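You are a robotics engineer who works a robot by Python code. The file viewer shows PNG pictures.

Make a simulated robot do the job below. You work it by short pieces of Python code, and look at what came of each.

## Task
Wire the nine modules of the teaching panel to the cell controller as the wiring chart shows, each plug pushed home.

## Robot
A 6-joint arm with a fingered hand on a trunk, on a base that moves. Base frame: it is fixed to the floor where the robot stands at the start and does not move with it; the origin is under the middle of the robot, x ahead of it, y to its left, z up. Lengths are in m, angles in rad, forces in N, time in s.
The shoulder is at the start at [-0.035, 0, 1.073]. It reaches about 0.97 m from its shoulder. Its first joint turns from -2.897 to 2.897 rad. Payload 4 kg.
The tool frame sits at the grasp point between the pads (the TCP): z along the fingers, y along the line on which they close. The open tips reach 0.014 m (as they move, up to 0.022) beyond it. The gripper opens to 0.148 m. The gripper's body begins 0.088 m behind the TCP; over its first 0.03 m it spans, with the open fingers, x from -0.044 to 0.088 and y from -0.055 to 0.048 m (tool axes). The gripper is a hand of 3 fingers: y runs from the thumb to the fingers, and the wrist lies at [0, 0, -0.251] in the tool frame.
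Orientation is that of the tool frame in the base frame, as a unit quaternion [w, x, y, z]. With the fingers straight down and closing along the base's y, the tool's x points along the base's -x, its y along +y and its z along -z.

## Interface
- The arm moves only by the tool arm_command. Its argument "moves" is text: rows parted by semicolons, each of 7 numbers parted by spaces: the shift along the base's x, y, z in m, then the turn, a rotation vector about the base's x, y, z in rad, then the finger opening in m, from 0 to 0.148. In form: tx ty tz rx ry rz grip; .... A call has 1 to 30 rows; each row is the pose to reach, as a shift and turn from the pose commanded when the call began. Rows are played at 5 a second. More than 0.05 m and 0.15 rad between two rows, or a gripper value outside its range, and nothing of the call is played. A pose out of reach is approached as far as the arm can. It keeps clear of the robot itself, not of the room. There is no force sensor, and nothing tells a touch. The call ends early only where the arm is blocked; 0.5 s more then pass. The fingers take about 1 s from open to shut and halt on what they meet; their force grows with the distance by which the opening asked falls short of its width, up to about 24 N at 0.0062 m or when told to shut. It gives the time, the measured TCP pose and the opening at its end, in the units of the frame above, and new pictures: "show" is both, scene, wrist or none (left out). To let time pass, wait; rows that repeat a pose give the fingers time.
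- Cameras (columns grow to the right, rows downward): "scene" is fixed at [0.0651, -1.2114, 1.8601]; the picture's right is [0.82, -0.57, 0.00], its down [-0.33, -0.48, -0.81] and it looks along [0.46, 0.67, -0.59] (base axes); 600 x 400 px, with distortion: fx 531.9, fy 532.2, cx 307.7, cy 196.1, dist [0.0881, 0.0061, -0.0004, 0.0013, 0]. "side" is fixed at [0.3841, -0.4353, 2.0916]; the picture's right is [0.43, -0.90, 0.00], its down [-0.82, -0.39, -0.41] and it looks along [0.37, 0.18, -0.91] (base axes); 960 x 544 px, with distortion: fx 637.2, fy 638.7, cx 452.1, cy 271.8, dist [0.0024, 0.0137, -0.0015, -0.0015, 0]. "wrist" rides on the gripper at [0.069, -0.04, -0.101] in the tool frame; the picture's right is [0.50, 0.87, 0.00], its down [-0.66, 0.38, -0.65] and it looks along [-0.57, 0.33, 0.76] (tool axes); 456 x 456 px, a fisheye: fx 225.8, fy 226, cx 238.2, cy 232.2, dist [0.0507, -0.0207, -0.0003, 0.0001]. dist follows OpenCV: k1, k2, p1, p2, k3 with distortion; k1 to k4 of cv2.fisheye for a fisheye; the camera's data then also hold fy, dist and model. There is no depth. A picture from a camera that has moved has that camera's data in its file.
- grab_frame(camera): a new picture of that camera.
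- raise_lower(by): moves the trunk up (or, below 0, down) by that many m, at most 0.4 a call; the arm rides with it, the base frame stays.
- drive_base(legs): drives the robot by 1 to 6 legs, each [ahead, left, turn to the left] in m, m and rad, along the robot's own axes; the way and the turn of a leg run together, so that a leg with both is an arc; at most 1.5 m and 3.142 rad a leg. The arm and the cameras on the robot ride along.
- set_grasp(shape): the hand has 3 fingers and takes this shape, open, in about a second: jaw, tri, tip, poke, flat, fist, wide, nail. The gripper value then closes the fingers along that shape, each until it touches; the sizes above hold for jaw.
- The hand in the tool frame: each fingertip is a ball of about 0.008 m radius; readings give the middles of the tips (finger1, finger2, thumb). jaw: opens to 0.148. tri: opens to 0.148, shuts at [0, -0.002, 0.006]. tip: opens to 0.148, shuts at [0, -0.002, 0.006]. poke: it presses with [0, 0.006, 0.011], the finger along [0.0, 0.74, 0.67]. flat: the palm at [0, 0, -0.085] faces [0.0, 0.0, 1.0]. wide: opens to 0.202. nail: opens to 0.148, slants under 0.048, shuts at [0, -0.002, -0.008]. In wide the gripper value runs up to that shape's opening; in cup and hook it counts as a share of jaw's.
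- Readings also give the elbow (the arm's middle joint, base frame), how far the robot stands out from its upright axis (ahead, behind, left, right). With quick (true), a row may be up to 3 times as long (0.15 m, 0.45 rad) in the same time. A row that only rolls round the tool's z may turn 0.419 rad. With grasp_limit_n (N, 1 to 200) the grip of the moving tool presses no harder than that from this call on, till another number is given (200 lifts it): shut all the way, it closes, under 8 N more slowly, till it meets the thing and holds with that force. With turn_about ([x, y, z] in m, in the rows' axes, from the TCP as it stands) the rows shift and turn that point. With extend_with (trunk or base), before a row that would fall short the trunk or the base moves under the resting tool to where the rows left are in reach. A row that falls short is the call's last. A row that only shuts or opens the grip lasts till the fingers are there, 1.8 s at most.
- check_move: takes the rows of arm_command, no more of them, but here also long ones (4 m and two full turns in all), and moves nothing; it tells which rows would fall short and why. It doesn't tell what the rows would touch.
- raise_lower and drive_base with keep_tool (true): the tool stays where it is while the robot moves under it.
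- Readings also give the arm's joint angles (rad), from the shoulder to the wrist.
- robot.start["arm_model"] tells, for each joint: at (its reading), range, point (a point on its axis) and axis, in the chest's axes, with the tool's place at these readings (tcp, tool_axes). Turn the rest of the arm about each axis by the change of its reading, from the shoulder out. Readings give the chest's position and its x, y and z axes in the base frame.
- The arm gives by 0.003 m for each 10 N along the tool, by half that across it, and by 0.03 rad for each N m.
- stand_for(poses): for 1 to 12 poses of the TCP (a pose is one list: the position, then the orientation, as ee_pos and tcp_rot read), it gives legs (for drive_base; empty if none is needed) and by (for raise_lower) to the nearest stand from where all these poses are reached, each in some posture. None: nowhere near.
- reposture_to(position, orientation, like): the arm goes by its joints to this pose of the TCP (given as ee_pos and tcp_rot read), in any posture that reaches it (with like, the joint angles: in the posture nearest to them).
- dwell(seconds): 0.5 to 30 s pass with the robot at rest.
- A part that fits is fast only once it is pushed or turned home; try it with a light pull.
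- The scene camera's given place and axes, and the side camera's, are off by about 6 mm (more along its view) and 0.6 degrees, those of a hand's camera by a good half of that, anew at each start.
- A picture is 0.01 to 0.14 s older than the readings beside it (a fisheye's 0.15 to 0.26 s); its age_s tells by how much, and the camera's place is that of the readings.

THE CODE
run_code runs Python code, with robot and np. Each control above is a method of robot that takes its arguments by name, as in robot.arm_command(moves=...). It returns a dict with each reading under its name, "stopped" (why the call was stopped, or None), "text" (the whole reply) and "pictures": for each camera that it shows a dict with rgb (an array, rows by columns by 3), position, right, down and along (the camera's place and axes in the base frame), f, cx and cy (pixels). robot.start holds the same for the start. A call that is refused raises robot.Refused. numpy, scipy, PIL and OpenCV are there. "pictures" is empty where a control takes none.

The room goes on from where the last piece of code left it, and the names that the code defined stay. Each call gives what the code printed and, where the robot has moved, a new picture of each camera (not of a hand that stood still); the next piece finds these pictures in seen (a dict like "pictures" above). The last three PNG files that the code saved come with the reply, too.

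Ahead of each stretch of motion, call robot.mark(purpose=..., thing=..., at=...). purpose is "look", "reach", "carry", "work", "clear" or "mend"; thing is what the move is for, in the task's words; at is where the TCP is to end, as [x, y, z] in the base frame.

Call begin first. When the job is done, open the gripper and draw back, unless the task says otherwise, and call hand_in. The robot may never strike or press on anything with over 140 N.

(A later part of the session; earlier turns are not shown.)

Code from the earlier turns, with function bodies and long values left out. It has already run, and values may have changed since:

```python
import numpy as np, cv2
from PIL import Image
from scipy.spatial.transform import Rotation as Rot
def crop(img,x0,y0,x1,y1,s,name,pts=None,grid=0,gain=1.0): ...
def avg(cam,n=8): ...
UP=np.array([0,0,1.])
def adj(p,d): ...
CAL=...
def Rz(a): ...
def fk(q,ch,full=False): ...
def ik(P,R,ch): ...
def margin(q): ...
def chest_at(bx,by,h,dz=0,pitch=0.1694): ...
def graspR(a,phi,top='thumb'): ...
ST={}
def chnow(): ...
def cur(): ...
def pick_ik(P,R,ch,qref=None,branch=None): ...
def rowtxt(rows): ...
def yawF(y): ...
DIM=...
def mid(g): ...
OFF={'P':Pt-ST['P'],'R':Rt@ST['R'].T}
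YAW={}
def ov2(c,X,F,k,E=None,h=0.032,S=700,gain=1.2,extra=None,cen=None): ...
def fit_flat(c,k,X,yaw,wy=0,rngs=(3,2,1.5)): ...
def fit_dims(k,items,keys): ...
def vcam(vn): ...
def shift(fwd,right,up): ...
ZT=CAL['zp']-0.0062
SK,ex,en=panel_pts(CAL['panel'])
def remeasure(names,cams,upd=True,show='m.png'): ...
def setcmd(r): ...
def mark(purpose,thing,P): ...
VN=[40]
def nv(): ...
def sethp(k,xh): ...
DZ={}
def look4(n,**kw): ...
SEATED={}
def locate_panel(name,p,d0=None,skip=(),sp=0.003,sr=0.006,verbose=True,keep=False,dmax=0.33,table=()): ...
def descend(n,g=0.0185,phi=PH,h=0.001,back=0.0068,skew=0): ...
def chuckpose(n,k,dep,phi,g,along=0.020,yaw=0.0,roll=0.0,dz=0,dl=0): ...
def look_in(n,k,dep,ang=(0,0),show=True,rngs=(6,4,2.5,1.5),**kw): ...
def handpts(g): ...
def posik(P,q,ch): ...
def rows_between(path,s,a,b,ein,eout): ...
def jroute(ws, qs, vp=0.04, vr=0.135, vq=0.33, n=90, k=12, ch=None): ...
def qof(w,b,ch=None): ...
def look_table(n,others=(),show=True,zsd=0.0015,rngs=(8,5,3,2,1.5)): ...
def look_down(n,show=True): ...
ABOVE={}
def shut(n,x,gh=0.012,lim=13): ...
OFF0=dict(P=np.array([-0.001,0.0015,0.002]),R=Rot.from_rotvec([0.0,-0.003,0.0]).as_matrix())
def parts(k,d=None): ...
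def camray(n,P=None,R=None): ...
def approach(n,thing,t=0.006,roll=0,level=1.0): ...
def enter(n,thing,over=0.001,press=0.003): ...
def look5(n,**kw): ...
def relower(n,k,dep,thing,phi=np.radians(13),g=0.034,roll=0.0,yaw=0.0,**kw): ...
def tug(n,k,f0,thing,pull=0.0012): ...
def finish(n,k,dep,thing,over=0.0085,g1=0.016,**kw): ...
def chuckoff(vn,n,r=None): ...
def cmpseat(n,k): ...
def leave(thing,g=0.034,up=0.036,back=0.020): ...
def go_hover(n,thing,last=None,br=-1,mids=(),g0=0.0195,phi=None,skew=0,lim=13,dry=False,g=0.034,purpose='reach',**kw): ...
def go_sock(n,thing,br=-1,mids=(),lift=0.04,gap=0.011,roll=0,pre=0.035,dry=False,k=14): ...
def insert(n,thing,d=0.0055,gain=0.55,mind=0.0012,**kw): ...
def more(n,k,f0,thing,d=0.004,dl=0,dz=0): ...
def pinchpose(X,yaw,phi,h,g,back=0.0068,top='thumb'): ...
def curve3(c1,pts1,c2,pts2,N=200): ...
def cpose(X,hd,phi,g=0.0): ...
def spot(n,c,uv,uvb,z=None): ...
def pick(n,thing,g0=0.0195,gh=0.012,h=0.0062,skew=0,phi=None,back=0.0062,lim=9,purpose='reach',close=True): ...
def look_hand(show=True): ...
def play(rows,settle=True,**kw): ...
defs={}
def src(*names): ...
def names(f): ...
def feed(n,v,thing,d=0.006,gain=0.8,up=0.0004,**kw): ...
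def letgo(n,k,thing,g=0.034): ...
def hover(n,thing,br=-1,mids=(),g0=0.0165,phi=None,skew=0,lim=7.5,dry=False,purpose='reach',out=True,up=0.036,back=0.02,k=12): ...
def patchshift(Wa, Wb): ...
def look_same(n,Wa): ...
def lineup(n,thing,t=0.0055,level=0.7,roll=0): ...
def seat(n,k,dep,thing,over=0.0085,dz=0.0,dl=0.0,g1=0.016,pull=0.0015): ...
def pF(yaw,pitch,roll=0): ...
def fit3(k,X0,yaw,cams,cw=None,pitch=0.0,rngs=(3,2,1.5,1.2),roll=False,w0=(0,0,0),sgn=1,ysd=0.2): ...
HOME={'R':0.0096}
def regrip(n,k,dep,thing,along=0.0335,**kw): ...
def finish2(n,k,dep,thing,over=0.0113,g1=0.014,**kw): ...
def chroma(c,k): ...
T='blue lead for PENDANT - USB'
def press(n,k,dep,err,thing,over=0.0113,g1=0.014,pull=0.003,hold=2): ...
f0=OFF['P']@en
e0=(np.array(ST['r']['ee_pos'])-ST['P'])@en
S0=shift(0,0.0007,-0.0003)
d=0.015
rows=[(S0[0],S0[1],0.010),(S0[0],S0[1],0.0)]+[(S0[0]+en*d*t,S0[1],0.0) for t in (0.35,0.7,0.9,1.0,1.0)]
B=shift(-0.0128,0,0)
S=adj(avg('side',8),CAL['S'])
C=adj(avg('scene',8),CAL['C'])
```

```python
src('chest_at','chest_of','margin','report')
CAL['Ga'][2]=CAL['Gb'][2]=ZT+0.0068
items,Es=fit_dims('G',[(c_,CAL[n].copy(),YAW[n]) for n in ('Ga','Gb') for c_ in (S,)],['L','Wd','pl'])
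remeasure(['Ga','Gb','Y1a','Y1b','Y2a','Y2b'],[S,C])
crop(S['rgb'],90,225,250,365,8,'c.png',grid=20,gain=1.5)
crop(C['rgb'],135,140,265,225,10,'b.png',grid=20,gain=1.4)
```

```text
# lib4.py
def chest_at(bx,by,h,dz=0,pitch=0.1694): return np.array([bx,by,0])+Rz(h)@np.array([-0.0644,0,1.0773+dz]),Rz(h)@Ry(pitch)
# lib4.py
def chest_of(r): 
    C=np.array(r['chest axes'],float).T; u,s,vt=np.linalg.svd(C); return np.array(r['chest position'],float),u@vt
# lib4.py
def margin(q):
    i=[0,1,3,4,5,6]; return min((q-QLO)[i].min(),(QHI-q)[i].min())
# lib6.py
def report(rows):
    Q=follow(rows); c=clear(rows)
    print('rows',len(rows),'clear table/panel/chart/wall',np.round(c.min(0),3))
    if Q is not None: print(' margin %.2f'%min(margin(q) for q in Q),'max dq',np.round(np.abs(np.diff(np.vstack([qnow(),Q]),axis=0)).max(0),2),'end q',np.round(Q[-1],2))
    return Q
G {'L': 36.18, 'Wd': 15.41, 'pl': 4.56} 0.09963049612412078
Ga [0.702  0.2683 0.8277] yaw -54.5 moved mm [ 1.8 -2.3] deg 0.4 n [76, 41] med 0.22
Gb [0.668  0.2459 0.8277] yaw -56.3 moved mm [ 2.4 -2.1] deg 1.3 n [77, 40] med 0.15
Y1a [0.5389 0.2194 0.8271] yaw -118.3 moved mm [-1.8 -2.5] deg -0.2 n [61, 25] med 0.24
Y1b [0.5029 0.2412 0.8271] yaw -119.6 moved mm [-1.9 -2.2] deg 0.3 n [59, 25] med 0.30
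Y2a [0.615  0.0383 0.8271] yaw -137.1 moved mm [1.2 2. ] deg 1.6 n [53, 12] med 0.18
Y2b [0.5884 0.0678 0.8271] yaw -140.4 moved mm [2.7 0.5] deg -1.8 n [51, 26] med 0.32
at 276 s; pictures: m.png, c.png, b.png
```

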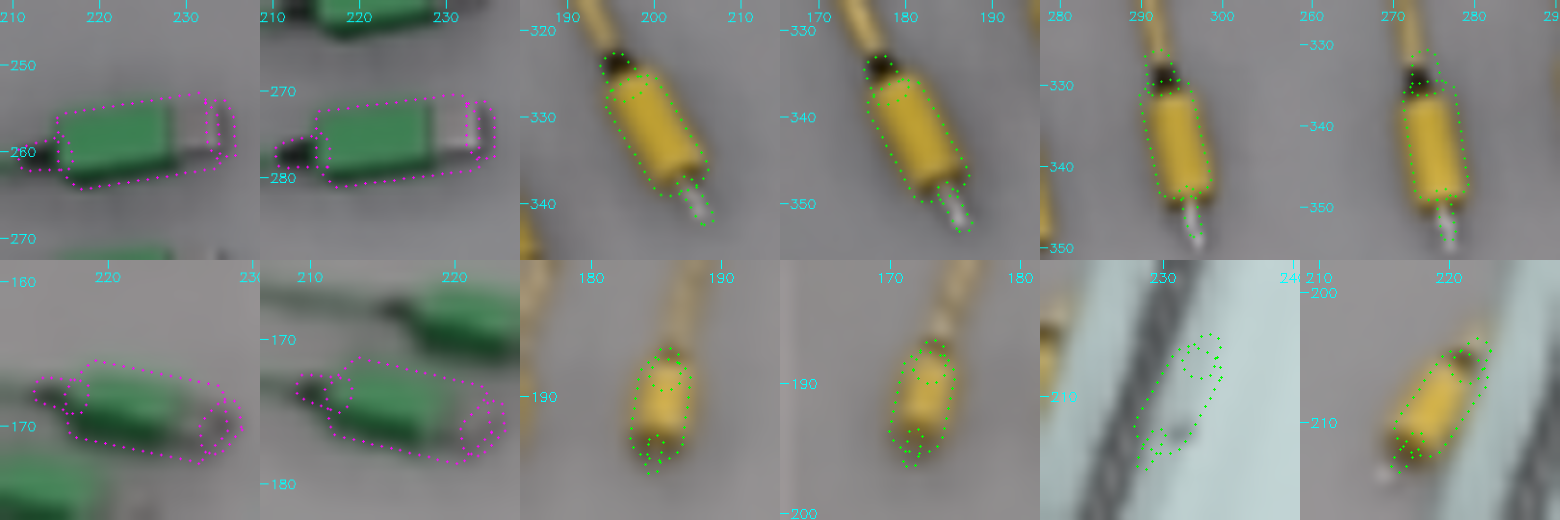

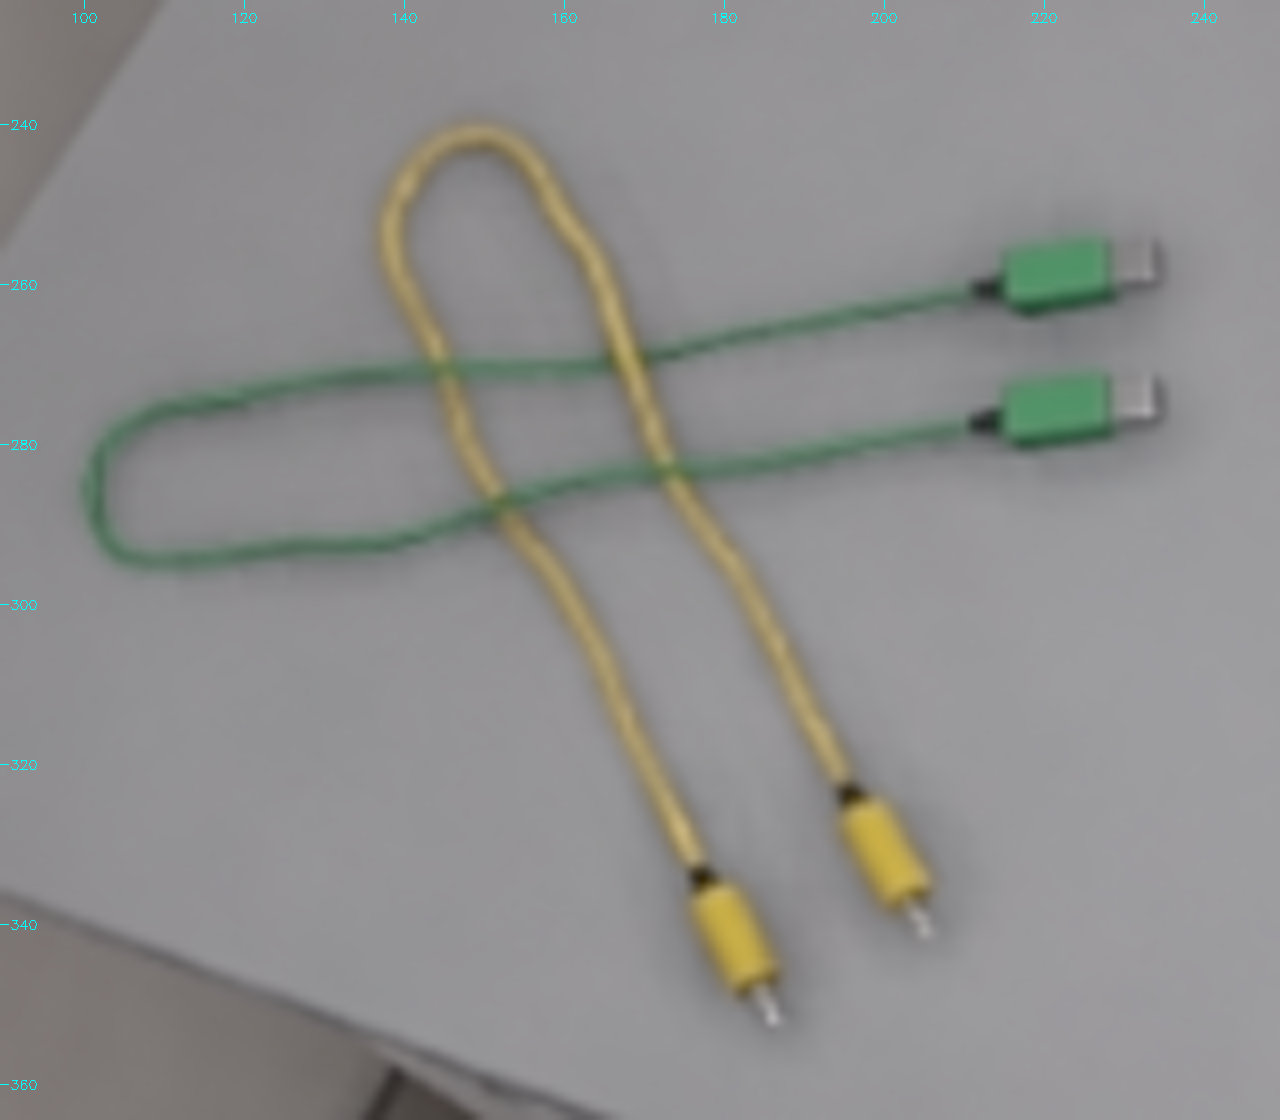

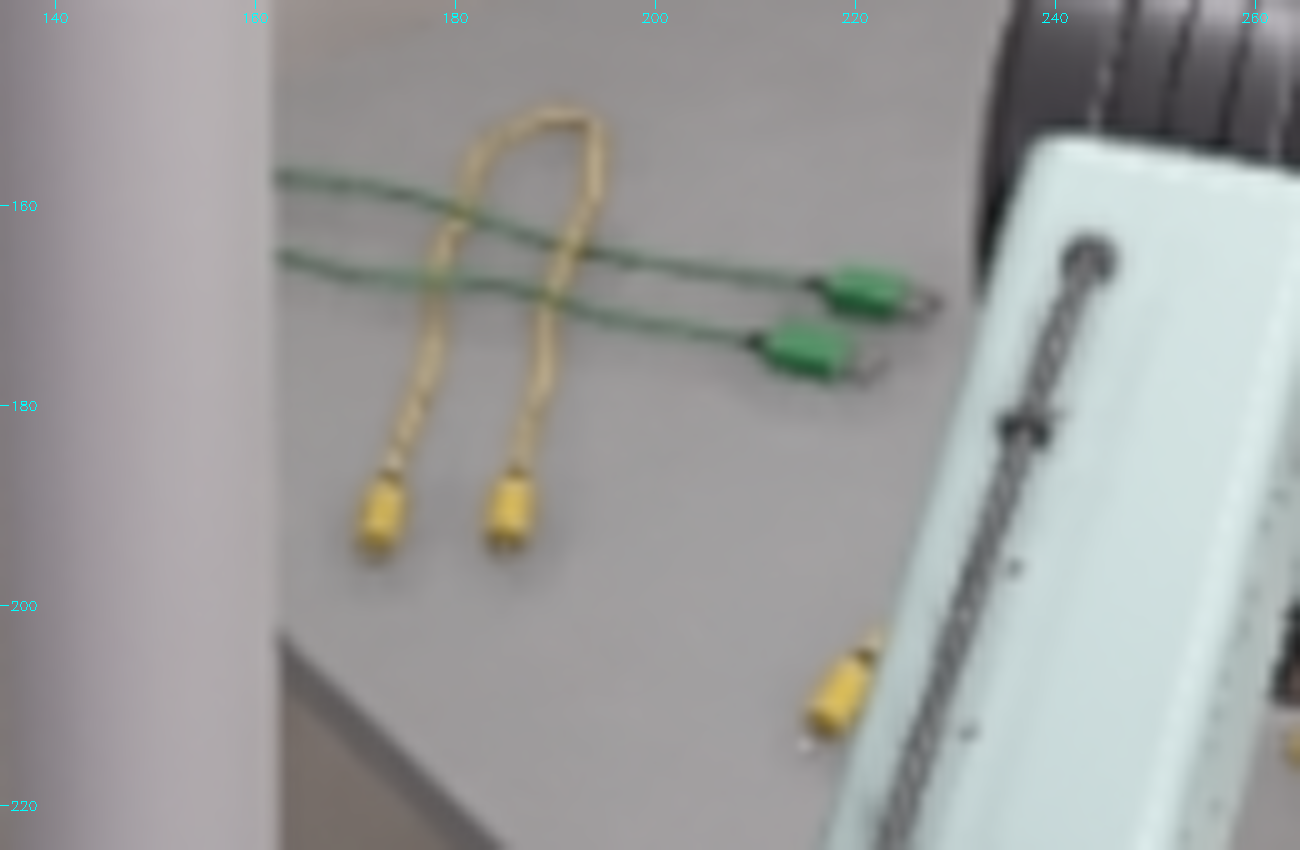

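```python
DIM['G'].update(L=0.0275,Wd=0.0167,H=0.0135,pl=0.012,pw=0.0117,ph=0.008,bl=0.0098,b0=0.0079,b1=0.0056)
CAL['Ga']=np.array([0.699,0.273,ZT+0.0066]); CAL['Gb']=np.array([0.665,0.2505,ZT+0.0066])
remeasure(['Ga','Gb'],[S]); OFF.update(OFF0)
def rawpinch(n,phi,skew=0):
    yaw=YAW[n]+np.radians(skew); a=np.array([np.cos(yaw),np.sin(yaw),0]); R=graspR(a,np.radians(phi)); return (CAL[n]*[1,1,0]+UP*(ZT+0.008)-a*0.007-R@mid(0.017),R,0)
def sockw(n,phi,roll=0,l=0.022):
    R=Rot.from_rotvec(en*np.radians(roll)).as_matrix()@graspR(en,np.radians(phi)); return (SK[n]-en*l,R,0)
def best(w,ch):
    s=ik(w[0],w[1],ch)
    if not s: return '--none--'
    o=[]
    for q in s:
        if margin(q)>0.04: o.append('%s m%.2f q4 %.1f q5 %.1f q6 %.2f'%('+' if q[5]>0 else '-',margin(q),q[3],q[4],q[5]))
    return ' | '.join(o) or 'limit'
for st in [(0.215,0.05),(0.20,0.14),(0.23,-0.05)]:
    ch=chest_at(*st,0.0); print('== stand',st)
    for n,phi in [('Gb',30),('Ga',34),('Y1a',36),('Y1b',36),('Y2a',36),('Y2b',36),('Y3a',36),('Y4a',36)]: print('  ',n,best(rawpinch(n,phi),ch))
    for n,phi in [('LAN',36),('CAMERA',27)]: print('  ',n,best(sockw(n,phi),ch),'  //13:',best(sockw(n,13,l=0.035),ch))
    for n in ['IN1','IN2','IN3','GOALB','GUARD','GOALA','STOP']: print('  ',n,best(sockw(n,37),ch),'  //13:',best(sockw(n,13,l=0.035),ch))
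```

```text
Ga [0.6996 0.2728 0.8275] yaw -52.5 moved mm [ 0.6 -0.2] deg 2.1 n [80] med 0.20
Gb [0.6651 0.2504 0.8275] yaw -56.0 moved mm [ 0.1 -0.1] deg 0.4 n [79] med 0.30
== stand (0.215, 0.05)
   Gb + m0.70 q4 1.7 q5 -1.2 q6 1.30 | - m0.33 q4 1.7 q5 1.9 q6 -1.30
   Ga + m0.77 q4 1.6 q5 -1.2 q6 1.23 | - m0.46 q4 1.6 q5 1.9 q6 -1.23
   Y1a + m0.43 q4 1.5 q5 -0.4 q6 1.58 | - m0.04 q4 1.5 q5 2.7 q6 -1.58
   Y1b + m0.44 q4 1.5 q5 -0.3 q6 1.56
   Y2a + m0.41 q4 1.4 q5 -0.4 q6 1.60 | - m0.17 q4 1.4 q5 2.7 q6 -1.60
   Y2b + m0.42 q4 1.4 q5 -0.4 q6 1.59 | - m0.10 q4 1.4 q5 2.8 q6 -1.59
   Y3a + m0.52 q4 1.2 q5 0.9 q6 1.49 | - m0.52 q4 1.2 q5 -2.3 q6 -1.49
   Y4a + m0.96 q4 1.5 q5 -1.1 q6 1.04 | - m0.64 q4 1.5 q5 2.0 q6 -1.04
   LAN + m0.47 q4 1.6 q5 2.4 q6 0.35 | - m0.44 q4 1.6 q5 -0.7 q6 -0.35   //13: + m0.07 q4 1.8 q5 2.8 q6 0.97
   CAMERA + m0.85 q4 1.5 q5 2.0 q6 0.49 | - m0.77 q4 1.5 q5 -1.1 q6 -0.49   //13: + m0.42 q4 1.7 q5 2.4 q6 0.81 | - m0.34 q4 1.7 q5 -0.7 q6 -0.81
   IN1 + m0.48 q4 1.6 q5 -2.4 q6 0.33 | - m0.49 q4 1.6 q5 0.8 q6 -0.33   //13: - m0.04 q4 1.8 q5 0.3 q6 -0.98
   IN2 + m0.19 q4 1.7 q5 -2.7 q6 0.30 | - m0.26 q4 1.7 q5 0.5 q6 -0.30   //13: limit
   IN3 limit   //13: limit
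   GOALB + m0.94 q4 1.6 q5 1.9 q6 0.16 | - m0.94 q4 1.6 q5 -1.3 q6 -0.16   //13: limit
   GUARD - m0.12 q4 1.7 q5 -0.3 q6 -0.07   //13: limit
   GOALA + m0.77 q4 1.6 q5 -2.1 q6 0.13 | - m0.87 q4 1.6 q5 1.1 q6 -0.13   //13: limit
   STOP + m0.98 q4 1.6 q5 -1.7 q6 0.24 | - m0.98 q4 1.6 q5 1.4 q6 -0.24   //13: + m0.11 q4 1.8 q5 -2.7 q6 0.81 | - m0.14 q4 1.8 q5 0.4 q6 -0.81
== stand (0.2, 0.14)
   Gb + m0.70 q4 1.9 q5 -1.4 q6 1.20 | - m0.25 q4 1.9 q5 1.8 q6 -1.20
   Ga + m0.79 q4 1.8 q5 -1.4 q6 1.12 | - m0.37 q4 1.8 q5 1.8 q6 -1.12
   Y1a + m0.54 q4 1.6 q5 -0.5 q6 1.46 | - m0.10 q4 1.6 q5 2.6 q6 -1.46
   Y1b + m0.57 q4 1.7 q5 -0.5 q6 1.44
   Y2a + m0.45 q4 1.3 q5 -0.5 q6 1.55 | - m0.26 q4 1.3 q5 2.6 q6 -1.55
   Y2b + m0.46 q4 1.4 q5 -0.5 q6 1.54 | - m0.20 q4 1.4 q5 2.7 q6 -1.54
   Y3a + m0.29 q4 0.7 q5 0.8 q6 1.71 | - m0.29 q4 0.7 q5 -2.3 q6 -1.71
   Y4a + m0.99 q4 1.2 q5 -1.1 q6 1.02 | - m0.81 q4 1.2 q5 2.1 q6 -1.02
   LAN + m0.91 q4 1.4 q5 1.9 q6 0.39 | - m0.82 q4 1.4 q5 -1.2 q6 -0.39   //13: + m0.29 q4 1.6 q5 2.6 q6 0.93 | - m0.18 q4 1.6 q5 -0.6 q6 -0.93
   CAMERA + m1.16 q4 1.3 q5 1.7 q6 0.57 | - m1.06 q4 1.3 q5 -1.4 q6 -0.57   //13: + m0.66 q4 1.4 q5 2.2 q6 0.80 | - m0.56 q4 1.4 q5 -0.9 q6 -0.80
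   IN1 - m0.11 q4 1.7 q5 0.3 q6 -0.28   //13: limit
   IN2 limit   //13: limit
   IN3 + m0.12 q4 1.6 q5 2.7 q6 0.28 | - m0.17 q4 1.6 q5 -0.4 q6 -0.28   //13: limit
   GOALB + m1.07 q4 1.5 q5 1.5 q6 0.30 | - m1.07 q4 1.5 q5 -1.7 q6 -0.30   //13: + m0.25 q4 1.8 q5 2.6 q6 0.79 | - m0.22 q4 1.8 q5 -0.5 q6 -0.79
   GUARD + m0.98 q4 1.6 q5 1.7 q6 0.18 | - m0.98 q4 1.6 q5 -1.4 q6 -0.18   //13: - m0.06 q4 1.8 q5 -0.3 q6 -0.79
   GOALA + m0.37 q4 1.6 q5 2.5 q6 0.07 | - m0.47 q4 1.6 q5 -0.7 q6 -0.07   //13: limit
   STOP + m0.73 q4 1.6 q5 -2.1 q6 0.11 | - m0.84 q4 1.6 q5 1.0 q6 -0.11   //13: limit
== stand (0.23, -0.05)
   Gb + m0.56 q4 1.4 q5 -1.1 q6 1.45 | - m0.45 q4 1.4 q5 2.1 q6 -1.45
   Ga + m0.62 q4 1.3 q5 -1.1 q6 1.39 | - m0.58 q4 1.3 q5 2.1 q6 -1.39
   Y1a + m0.25 q4 1.2 q5 -0.3 q6 1.76
   Y1b + m0.26 q4 1.2 q5 -0.3 q6 1.74
   Y2a + m0.32 q4 1.3 q5 -0.3 q6 1.69 | - m0.06 q4 1.3 q5 2.8 q6 -1.69
   Y2b + m0.33 q4 1.3 q5 -0.3 q6 1.68
   Y3a + m0.70 q4 1.5 q5 1.0 q6 1.31 | - m0.47 q4 1.5 q5 -2.2 q6 -1.31
   Y4a + m0.91 q4 1.6 q5 -1.1 q6 1.10 | - m0.48 q4 1.6 q5 2.1 q6 -1.10
   LAN limit   //13: limit
   CAMERA + m0.44 q4 1.7 q5 2.4 q6 0.42 | - m0.43 q4 1.7 q5 -0.7 q6 -0.42   //13: + m0.15 q4 1.8 q5 2.7 q6 0.81 | - m0.13 q4 1.8 q5 -0.4 q6 -0.81
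   IN1 + m0.90 q4 1.5 q5 -2.0 q6 0.41 | - m0.82 q4 1.5 q5 1.2 q6 -0.41   //13: + m0.27 q4 1.7 q5 -2.6 q6 0.96 | - m0.19 q4 1.7 q5 0.6 q6 -0.96
   IN2 + m0.67 q4 1.6 q5 -2.2 q6 0.37 | - m0.63 q4 1.6 q5 0.9 q6 -0.37   //13: + m0.14 q4 1.7 q5 -2.7 q6 0.98 | - m0.10 q4 1.7 q5 0.4 q6 -0.98
   IN3 + m0.41 q4 1.6 q5 -2.5 q6 0.33 | - m0.43 q4 1.6 q5 0.7 q6 -0.33   //13: limit
   GOALB - m0.10 q4 1.7 q5 0.2 q6 -0.08   //13: limit
   GUARD + m0.88 q4 1.7 q5 -2.0 q6 0.17 | - m0.91 q4 1.7 q5 1.2 q6 -0.17   //13: limit
   GOALA + m0.98 q4 1.6 q5 -1.7 q6 0.28 | - m0.98 q4 1.6 q5 1.5 q6 -0.28   //13: + m0.18 q4 1.8 q5 -2.7 q6 0.82 | - m0.18 q4 1.8 q5 0.5 q6 -0.82
   STOP + m1.10 q4 1.5 q5 -1.5 q6 0.40 | - m1.10 q4 1.5 q5 1.7 q6 -0.40   //13: + m0.38 q4 1.7 q5 -2.5 q6 0.83 | - m0.33 q4 1.7 q5 0.7 q6 -0.83
at 276 s; pictures: m.png
```

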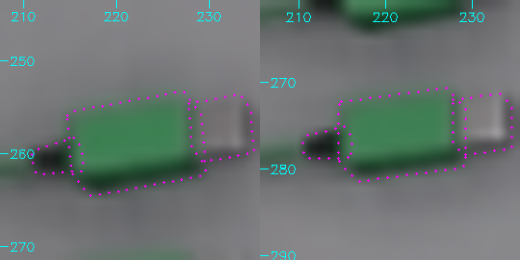

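```python
def qb(w,ch,br):
    q=pick_ik(w[0],w[1],ch,branch=br)
    return 'none' if q is None else 'm%.2f (%.2f %.2f %.2f)'%(margin(q),q[4],q[5],q[6])
for st in [(0.205,0.11)]:
    ch=chest_at(*st,0.0); print('== stand',st)
    for n in ['IN1','IN2','IN3','GUARD','GOALB','GOALA','STOP']:
        for roll in (-55,-30,-20,20,30,55):
            if abs(roll)>50 and n!='STOP': continue
            br=-1 if roll<0 else 1
            print('  ',n,roll,qb(sockw(n,37,roll),ch,br),'//',qb(sockw(n,13,roll,l=0.035),ch,br))
    for n,phi in [('LAN',36),('LAN',28),('CAMERA',27)]: print('  ',n,qb(sockw(n,phi),ch,1),'//',qb(sockw(n,13,l=0.035),ch,1))
    for n,phi,br in [('Gb',30,-1),('Ga',30,-1),('Y1a',36,-1),('Y1b',36,-1),('Y2a',36,-1),('Y2b',36,-1),('Y3a',36,1),('Y3b',36,1),('Y4a',36,-1)]: print('  ',n,qb(rawpinch(n,phi),ch,br))
for st in [(0.29,-0.30)]:
    ch=chest_at(*st,0.0); print('== stand',st)
    for n,roll in [('PENDANT',0),('GOALA',0),('STOP',-55),('GUARD',0),('GOALB',0)]: print('  ',n,roll,qb(sockw(n,37,roll),ch,-1),'//',qb(sockw(n,13,0,l=0.035),ch,-1))
    for n,phi,br in [('Ba',38,-1),('Y4a',36,-1),('Y3b',36,1)]: print('  ',n,qb(rawpinch(n,phi),ch,br))
```

```text
== stand (0.205, 0.11)
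   IN1 -30 m0.99 (1.13 -0.62 1.77) // m0.57 (0.36 -1.04 2.43)
   IN1 -20 m0.96 (1.03 -0.49 1.97) // m0.38 (0.30 -1.01 2.63)
   IN1 20 m0.21 (2.66 0.36 0.74) // m-0.25 (-3.11 1.00 0.31)
   IN1 30 m0.43 (2.43 0.48 1.07) // m-0.25 (3.11 1.02 0.51)
   IN2 -30 m0.94 (0.98 -0.57 1.87) // m0.51 (0.23 -1.04 2.49)
   IN2 -20 m0.90 (0.85 -0.44 2.10) // m0.31 (0.17 -1.01 2.69)
   IN2 20 m0.44 (2.43 0.40 0.91) // m-0.18 (3.04 1.00 0.38)
   IN2 30 m0.61 (2.25 0.52 1.19) // m-0.12 (2.98 1.03 0.58)
   IN3 -30 m0.91 (0.82 -0.52 1.97) // m0.44 (0.10 -1.03 2.56)
   IN3 -20 m0.76 (0.65 -0.40 2.25) // m0.24 (0.04 -1.00 2.76)
   IN3 20 m0.64 (2.22 0.44 1.06) // m-0.05 (2.91 1.00 0.45)
   IN3 30 m0.77 (2.09 0.57 1.30) // m0.01 (2.85 1.03 0.65)
   GUARD -30 m0.91 (1.06 -0.36 1.66) // m0.40 (0.01 -0.83 2.60)
   GUARD -20 m0.92 (0.97 -0.21 1.86) // m0.18 (-0.06 -0.81 2.82)
   GUARD 20 m0.98 (1.67 0.42 1.62) // m0.10 (2.76 0.83 0.58)
   GUARD 30 m1.00 (1.68 0.56 1.72) // m0.17 (2.70 0.86 0.79)
   GOALB -30 m0.94 (0.77 -0.25 1.88) // m0.25 (-0.21 -0.82 2.75)
   GOALB -20 m0.57 (0.33 -0.11 2.43) // m0.03 (-0.28 -0.80 2.97)
   GOALB 20 m1.09 (1.51 0.54 1.72) // m0.31 (2.55 0.84 0.73)
   GOALB 30 m1.12 (1.54 0.67 1.82) // m0.37 (2.50 0.88 0.93)
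   GOALA -30 m0.93 (1.27 -0.47 1.52) // m0.54 (0.23 -0.85 2.46)
   GOALA -20 m0.93 (1.26 -0.32 1.65) // m0.32 (0.16 -0.82 2.68)
   GOALA 20 m0.93 (1.87 0.30 1.48) // m-0.12 (2.98 0.82 0.43)
   GOALA 30 m0.93 (1.86 0.45 1.61) // m-0.05 (2.91 0.85 0.65)
   STOP -55 m1.05 (1.33 -0.91 1.21) // m0.73 (0.53 -0.99 1.86)
   STOP -30 m1.00 (1.43 -0.58 1.42) // m0.67 (0.43 -0.87 2.33)
   STOP -20 m0.98 (1.45 -0.44 1.52) // m0.47 (0.37 -0.84 2.54)
   STOP 20 m0.66 (2.20 0.19 1.22) // m-0.22 (-3.08 0.81 0.29)
   STOP 30 m0.78 (2.08 0.34 1.46) // m-0.26 (3.13 0.83 0.51)
   STOP 55 m0.77 (2.10 0.71 1.73) // m-0.13 (2.99 0.94 1.02)
   LAN m0.77 (2.09 0.37 0.83) // m0.22 (2.64 0.94 0.27)
   LAN m0.45 (2.41 0.55 0.51) // m0.22 (2.64 0.94 0.27)
   CAMERA m1.06 (1.80 0.54 1.10) // m0.58 (2.28 0.80 0.63)
   Gb m0.28 (1.83 -1.23 2.73)
   Ga m0.36 (1.80 -1.22 2.64)
   Y1a m0.08 (2.66 -1.50 2.92)
   Y1b m0.01 (2.72 -1.48 2.99)
   Y2a m0.23 (2.63 -1.57 2.75)
   Y2b m0.16 (2.70 -1.56 2.83)
   Y3a m0.38 (0.83 1.62 0.73)
   Y3b m0.26 (0.70 1.75 0.61)
   Y4a m0.77 (2.04 -1.02 2.23)
== stand (0.29, -0.3)
   PENDANT 0 m0.87 (1.36 -0.34 1.95) // m0.20 (0.52 -0.89 2.81)
   GOALA 0 m0.94 (1.92 -0.68 1.50) // m0.67 (1.07 -0.91 2.34)
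   STOP -55 none // m0.89 (1.25 -0.91 2.12)
   GUARD 0 m1.10 (1.76 -0.56 1.65) // m0.49 (0.90 -0.90 2.51)
   GOALB 0 m1.01 (1.58 -0.45 1.79) // m0.34 (0.71 -0.90 2.66)
   Ba m0.71 (1.71 -0.81 2.29)
   Y4a m0.19 (2.35 -1.27 2.81)
   Y3b m0.71 (1.17 1.04 0.49)
at 276 s; pictures: none, as the robot has not moved
```

```python
T='green lead for CAMERA - LAN'; DZ['G']=0.0003; ABOVE['G']=0.003
STA=(0.205,0.11,0.0); bx,by,bh=ST['r']['robot x, y, heading']
def toB(w):
    M=Rz(bh-STA[2]); return (np.array([bx,by,0])+M@(w[0]-np.array([STA[0],STA[1],0])),M@w[1],w[2])
H=rawpinch('Ga',36); H=(H[0]+np.array([-0.035,0.03,0.19]),H[1],0.022); Hb=toB(H); print(np.round(Hb[0],3))
A=cur(); W1=(A[0]-en*0.025+UP*0.04,A[1],A[2]); q0=qof(W1,-1); q1=qof(Hb,-1); Pm=np.array([0.81,-0.12,1.02]); qm=posik(Pm,q0+(q1-q0)*0.35,chnow())
rows=jroute([A,W1,(Pm,fk(qm,chnow())[1],0.025),Hb],[qof(A,-1),q0,qm,q1])
print([tuple(np.round(r_[0],3).tolist()) for r_ in rows])
mark('clear','blue lead for PENDANT - USB',Hb[0]); play(rows,settle=False,grasp_limit_n=7.9)
d=Rz(-bh)@np.array([STA[0]-bx,STA[1]-by,0]); mark('reach',T,H[0])
r=robot.drive_base(legs=[[float(d[0]),float(d[1]),float(STA[2]-bh)]]); print(r['text']); setcmd(r)
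```

```text
[ 0.794 -0.338  1.029]
rows 13 clear [0.062 0.032 0.23  0.675] margin 0.39 min|q6| 1.04 end q [-0.81  0.42  0.    1.74  2.05 -1.34  2.28]
[(0.904, -0.082, 0.91), (0.888, -0.085, 0.935), (0.864, -0.095, 0.962), (0.84, -0.106, 0.988), (0.816, -0.119, 1.013), (0.808, -0.152, 1.021), (0.805, -0.187, 1.023), (0.803, -0.22, 1.024), (0.8, -0.252, 1.026), (0.798, -0.282, 1.027), (0.796, -0.31, 1.028), (0.795, -0.329, 1.029), (0.794, -0.338, 1.029)]
t 279.1 err [0.8 1.6 1.4] [ 1. -5. -2.] gap 0.0214 tips [[16.0, 9.3, 6.0], [-17.1, 10.3, 6.0], [0.1, -19.3, 6.0]] q [-0.81, 0.42, 0.0, 1.74, 2.04, -1.34, 2.29]
time: 285.3
ee_pos: [0.6587, 0.314, 1.03]
tcp_rot: [0.148, -0.283, 0.844, -0.43]
finger_gap: 0.0214
shape: tri
fingertips: [[0.016, 0.0093, 0.006], [-0.0171, 0.0103, 0.006], [0.0001, -0.0193, 0.006]]
joint angles: [-0.81, 0.426, 0.0, 1.738, 2.044, -1.344, 2.286]
elbow: [0.3513, 0.2493, 1.3711]
trunk travel left (down, up): [-0.225, 0.092]
robot x, y, heading: [0.2043, 0.115, -0.001]
stands out: [0.483, 0.302, 0.416, 0.26]
chest position: [0.1396, 0.1144, 1.0773]
chest axes: [[0.9857, -0.0016, -0.1688], [0.0016, 1.0, 0.0002], [0.1688, -0.0005, 0.9857]]
at 285 s; pictures: scene, wrist, side
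```

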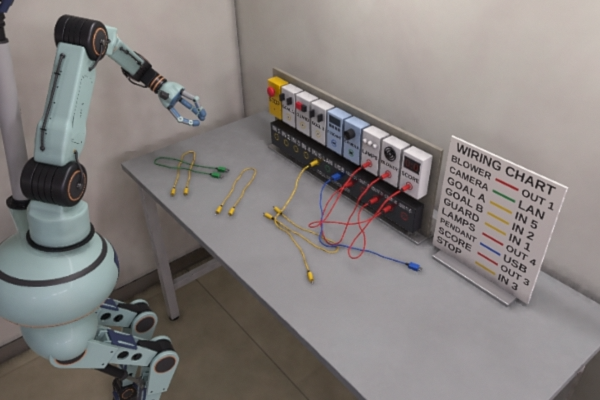

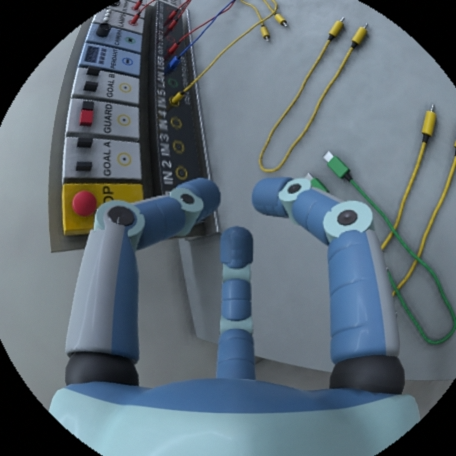

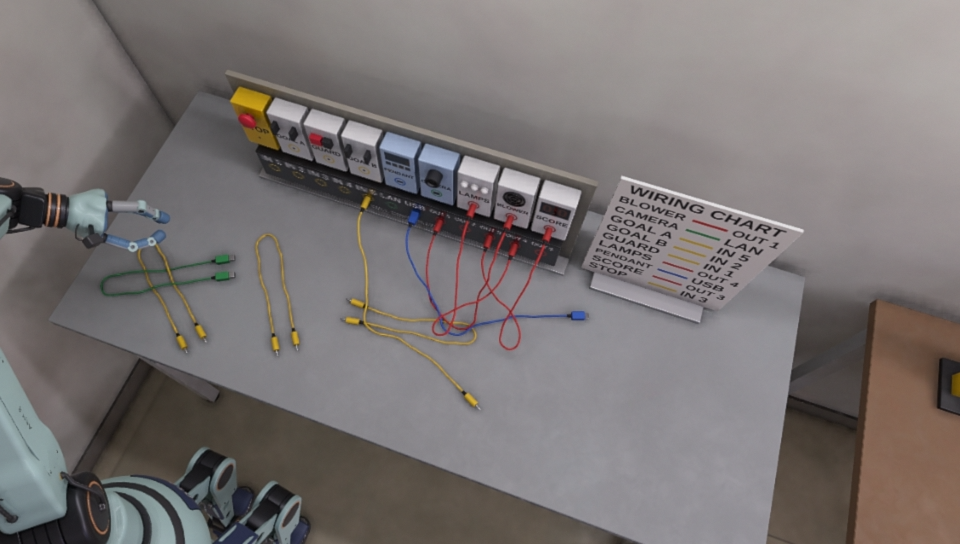

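```python
YAW['Ga']=np.radians(-53.5)
hover('Ga',T,br=-1,g0=0.022,phi=np.radians(36),out=False,lim=7.9)
look_table('Ga')
c=vcam('W%d'%VN[0]); its=[]
for n in ('Ga','Gb'):
    X,y_,E,m_=fit_flat(c,'G',CAL[n],YAW[n],rngs=(6,4,2.5,1.5)); its.append((c,X,y_)); print(n,np.round(X,4),np.degrees(y_),m_)
items,Es=fit_dims('G',its,['L','Wd','H','pl','pw','ph'])
print([(np.round(X,4),round(np.degrees(y),1)) for c_,X,y in items])
Image.fromarray(np.hstack([ov2(c_,X,yawF(y),'G',E,S=700,h=0.032) for (c_,X,y),E in zip(items,Es)])).save('m.png')
```

```text
rows 7 clear [0.019 0.215 0.788 0.1  ] margin 0.44 min|q6| 1.17 end q [-0.72  0.75  0.    1.73  1.91 -1.17  2.56]
t 287.1 err [ 0.  -1.7  1. ] [ 1.  1. -1.] gap 0.0214 tips [[16.0, 9.3, 6.0], [-17.1, 10.3, 6.0], [0.1, -19.3, 6.0]] q [-0.72, 0.74, 0.0, 1.73, 1.91, -1.16, 2.56]
W131 sd [1.4 1.6 1.6 4.  4.6 3.6] {'IN1': 28, 'IN2': 48, 'IN3': 48, 'GOALA': 48, 'GUARD': 48} med 0.34
true-cmd mm [-0.7 -2.2  3.4] mrad [-0.6 -2.6 -3. ]
W131 Ga shift [-1.   1.  -1.1] yaw -53.1 (was -53.5) sd [0.7 0.3 0.6 9.1] med 0.19 95
Ga [0.6974 0.2742 0.8274] -53.012834389872815 0.20011089219745484
Gb [0.6636 0.2529 0.8275] -55.66855892310732 0.36860622737216886
G {'L': 27.12, 'Wd': 16.33, 'H': 12.42, 'pl': 10.65, 'pw': 10.39, 'ph': 8.67} 0.12023416521041241
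[(array([0.6984, 0.2736, 0.8274]), np.float64(-53.9)), (array([0.6644, 0.2518, 0.8275]), np.float64(-55.6))]
at 287 s; pictures: scene, wrist, side, a.png, m.png
```

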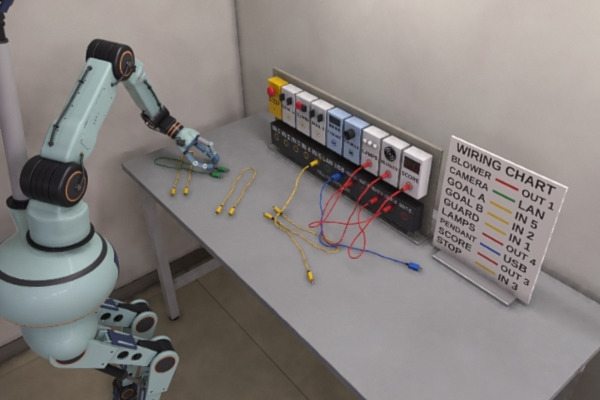

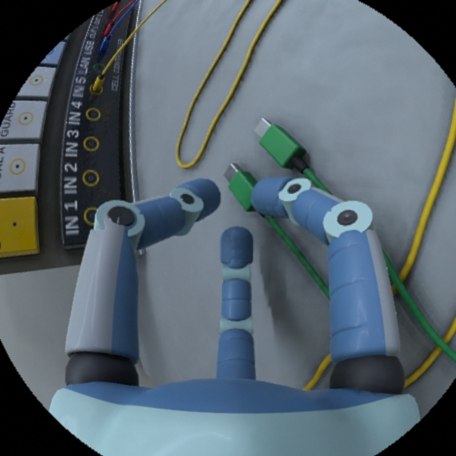

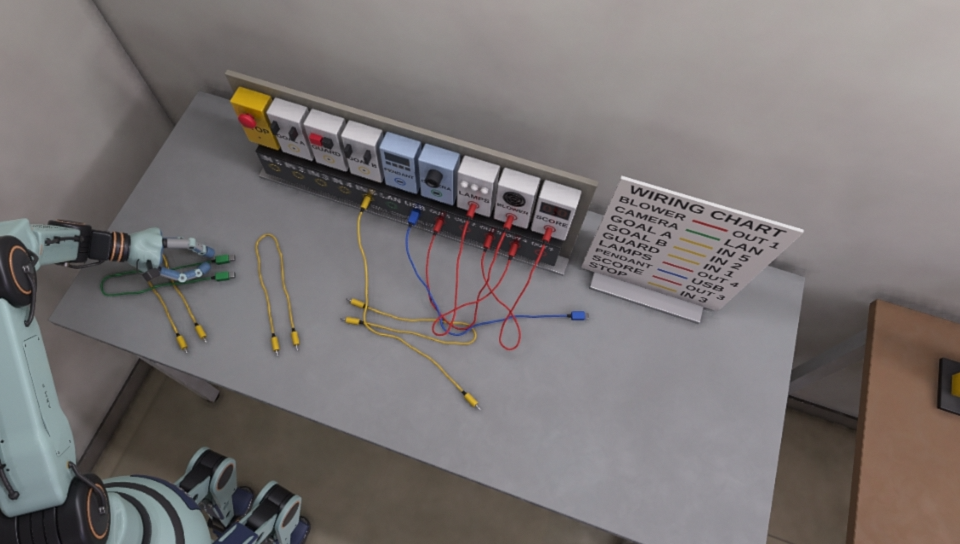

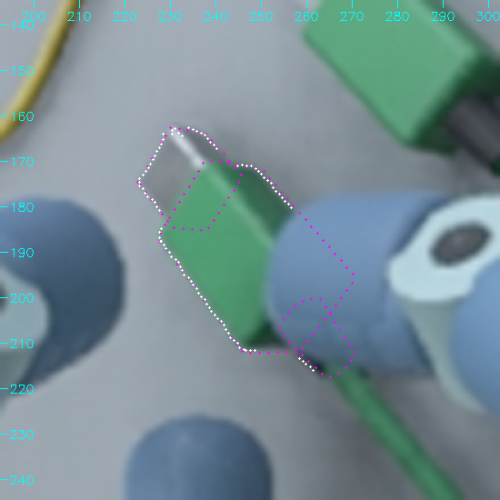

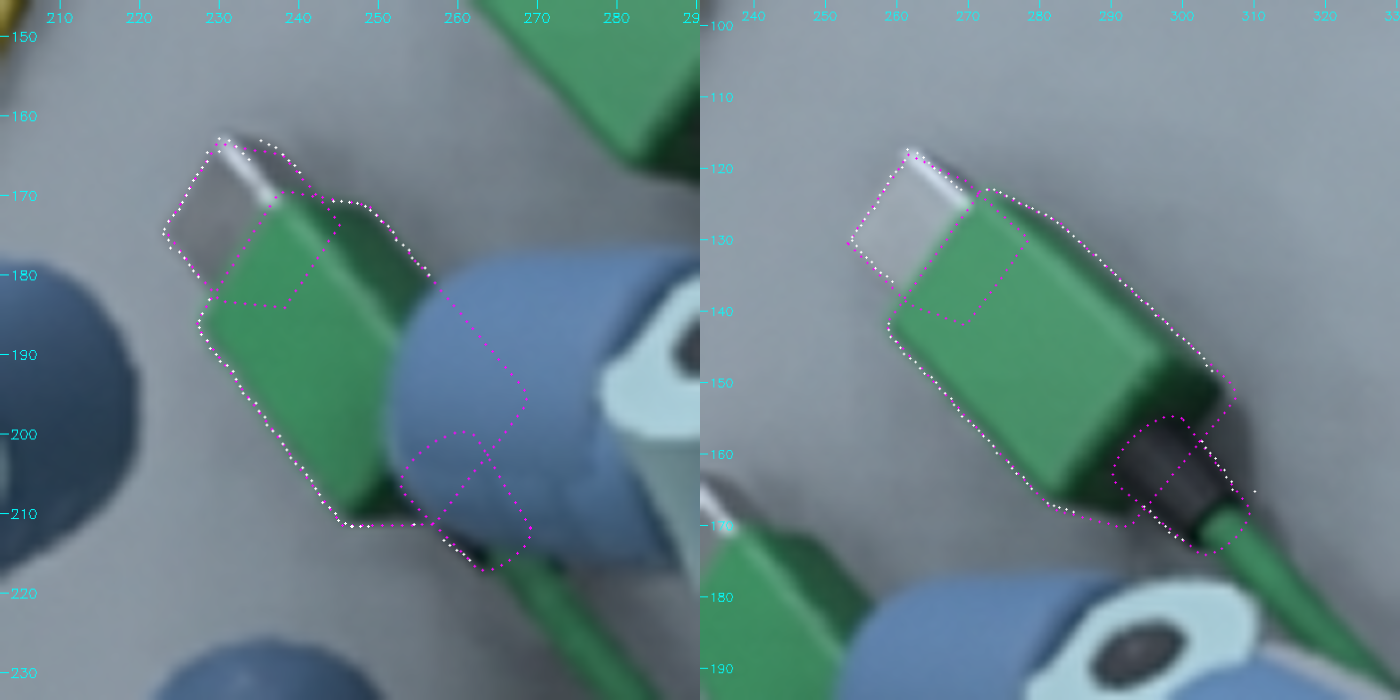

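```python
DIM['G'].update(L=0.0275,Wd=0.0167,H=0.0122,pl=0.011,pw=0.0111,ph=0.0083); DZ['G']=-0.0004; ABOVE['G']=0.0037
for n in ('Ga','Gb'): CAL[n][2]=ZT+0.0058
look_table('Ga'); print(OFF['P'])
x=pick('Ga',T,g0=0.022,gh=0.016,h=0.003,lim=7.9,phi=np.radians(36),back=0.0075)
robot.grab_frame(camera='wrist'); x,d,ne=look_down('Ga')
```

```text
W132 sd [1.4 1.6 1.6 4.  4.6 3.6] {'IN1': 28, 'IN2': 48, 'IN3': 48, 'GOALA': 48, 'GUARD': 48} med 0.34
true-cmd mm [-0.6 -2.2  3.4] mrad [-0.6 -2.7 -3. ]
W132 Ga shift [ 0.6 -0.4 -0.3] yaw -53.9 (was -53.1) sd [0.6 0.2 0.6 7.6] med 0.14 97
[-0.0006 -0.0022  0.0037]
t 288.6 err [-0.5  2.7  3.1] [ 1. -3.  3.] gap 0.0209 tips [[15.2, 4.2, 4.6], [-16.2, 3.5, 4.0], [0.1, -19.3, 6.0]] q [-0.67, 0.8, 0.0, 1.71, 1.86, -1.13, 2.59]
deflection 5.9
grip fit [-0.9  1.3 14. ] [36.5 -0.7 -0. ] pivot [-1.   4.7  9.4] n 67 med 0.13
tips mid rel. plug: along -9.3 left -0.6 above 3.7
t 289.7 err [-0.2  0.8  1.5] [ 4. -4.  5.] gap 0.0173 tips [[14.4, 1.9, 4.0], [-13.9, 1.5, 4.2], [-0.2, -11.1, 4.4]] q [-0.67, 0.8, 0.0, 1.71, 1.86, -1.12, 2.59]
grip fit [-1.  -0.1 12.8] [36.6 -0.1 -0.2] pivot [-1.   3.3  8.2] n 48 med 0.09
tips mid rel. plug: along -8.0 left -1.3 above 3.8
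at 290 s; pictures: scene, wrist, side, a.png, d.png
```

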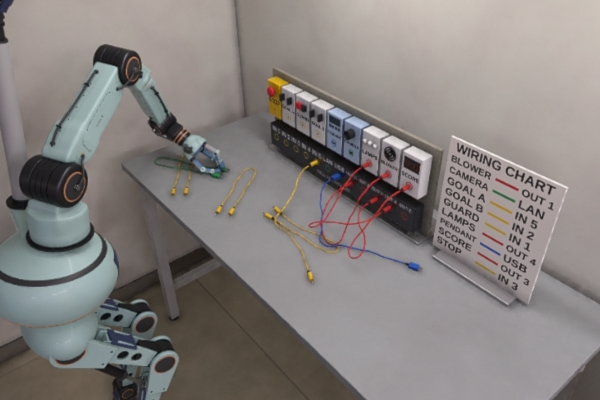

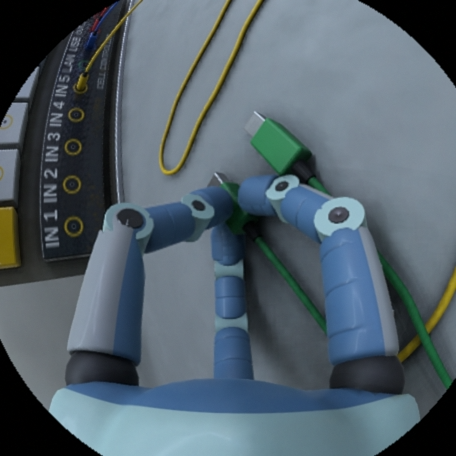

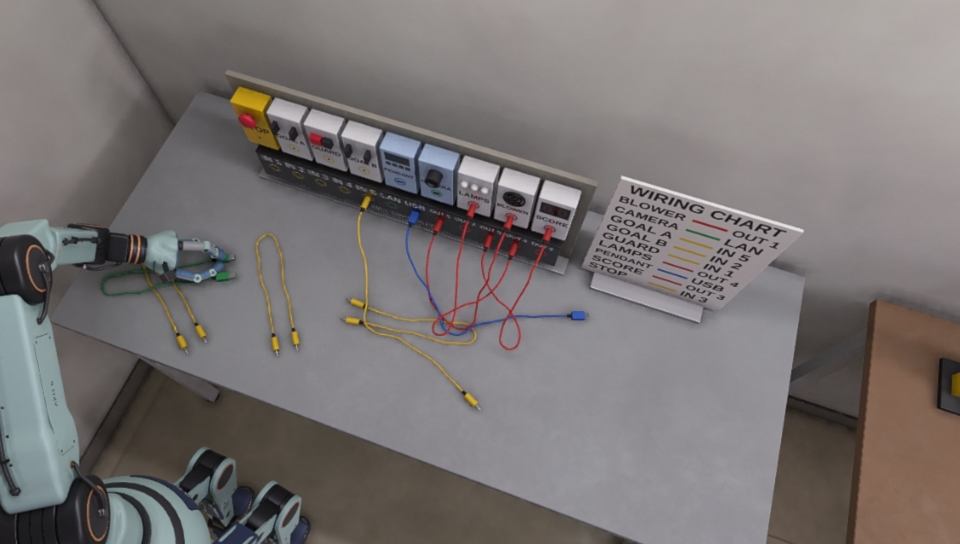

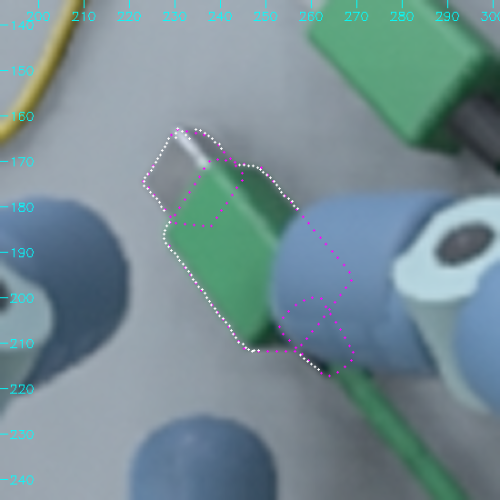

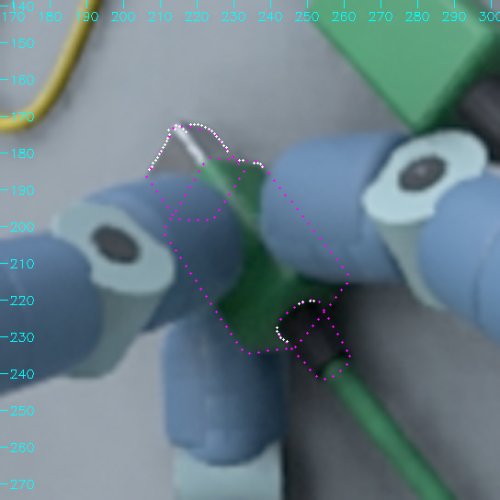

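```python
s=defs['jroute'][1].replace("a,b=sc-0.27,sc+0.79","a,b=sc-CROSS[0],sc+CROSS[1]; CROSSED[0]=True").replace("def jroute(","def jroute0(")
s+='''
CROSS=[0.27,0.79]; CROSSED=[False]; DRY=[False]
def jroute(ws,qs,**kw):
    for a,b in ((0.27,0.79),(0.5,0.55),(0.38,0.68),(0.62,0.45),(0.16,0.9),(0.75,0.31),(0.08,0.98)):
        CROSS[:]=a,b; CROSSED[0]=False; rows=jroute0(ws,qs,**kw)
        if not CROSSED[0] or DRY[0] or np.linalg.norm(ws[0][0]-ST['P'])>1e-4: return rows
        t=robot.check_move(moves=rowtxt(rows[:30]))['text']
        if t.startswith('every row'): return rows
        print('  no:',t[:150])
    raise RuntimeError('no crossing found')
'''
open('lib35.py','w').write(s); exec(s)
x2=x.copy(); x2[:3]+=[0.0005,0.0,-0.0005]; sethp('G',x2)
go_sock('LAN',T,br=1,mids=[(0.775,0.14,0.915),(0.83,0.02,0.935)],gap=0.012,lift=0.03)
e=look4('LAN')
```

```text
crossing at row 9 q6 -0.045 -> 0.126 q5,q7 [2.09 1.23]
rows 14 clear [0.007 0.024 0.351 0.134] margin 0.42 min|q6| 0.01 end q [0.29 0.7  0.   1.58 2.07 0.4  0.83]
elev [36, 39, 45, 50, 54, 56, 56, 54, 51, 47, 43, 38, 37, 37]
t 293.3 err [0.3 0.2 0.4] [-1.  3.  1.] gap 0.0153 tips [[13.6, 8.2, 5.5], [-14.7, 8.3, 5.9], [0.1, -15.7, 5.7]] q [0.3, 0.69, 0.0, 1.58, 2.06, 0.4, 0.84]
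true-cmd mm [-1.3 -2.4  1. ] mrad [-1.6  5.4  1.9]
centre [-0.2  3.  16.1] pitch/yaw/roll [45.1 -0.7 -0.1] sd [0.4 0.4 0.7 2.5 1.4 3.2] pinch [-0.3  7.  12.1] tip [  0.1 -14.6  33.6] n [12, 0, 27] med 0.27
tip: gap 12.31 right 4.33 up -2.18 mm | axis right 0.5 up 8.0 roll 0.1 deg
tips mid rel. plug: along -11.1 left 0.2 above 3.7
at 293 s; pictures: scene, wrist, side, a.png
```

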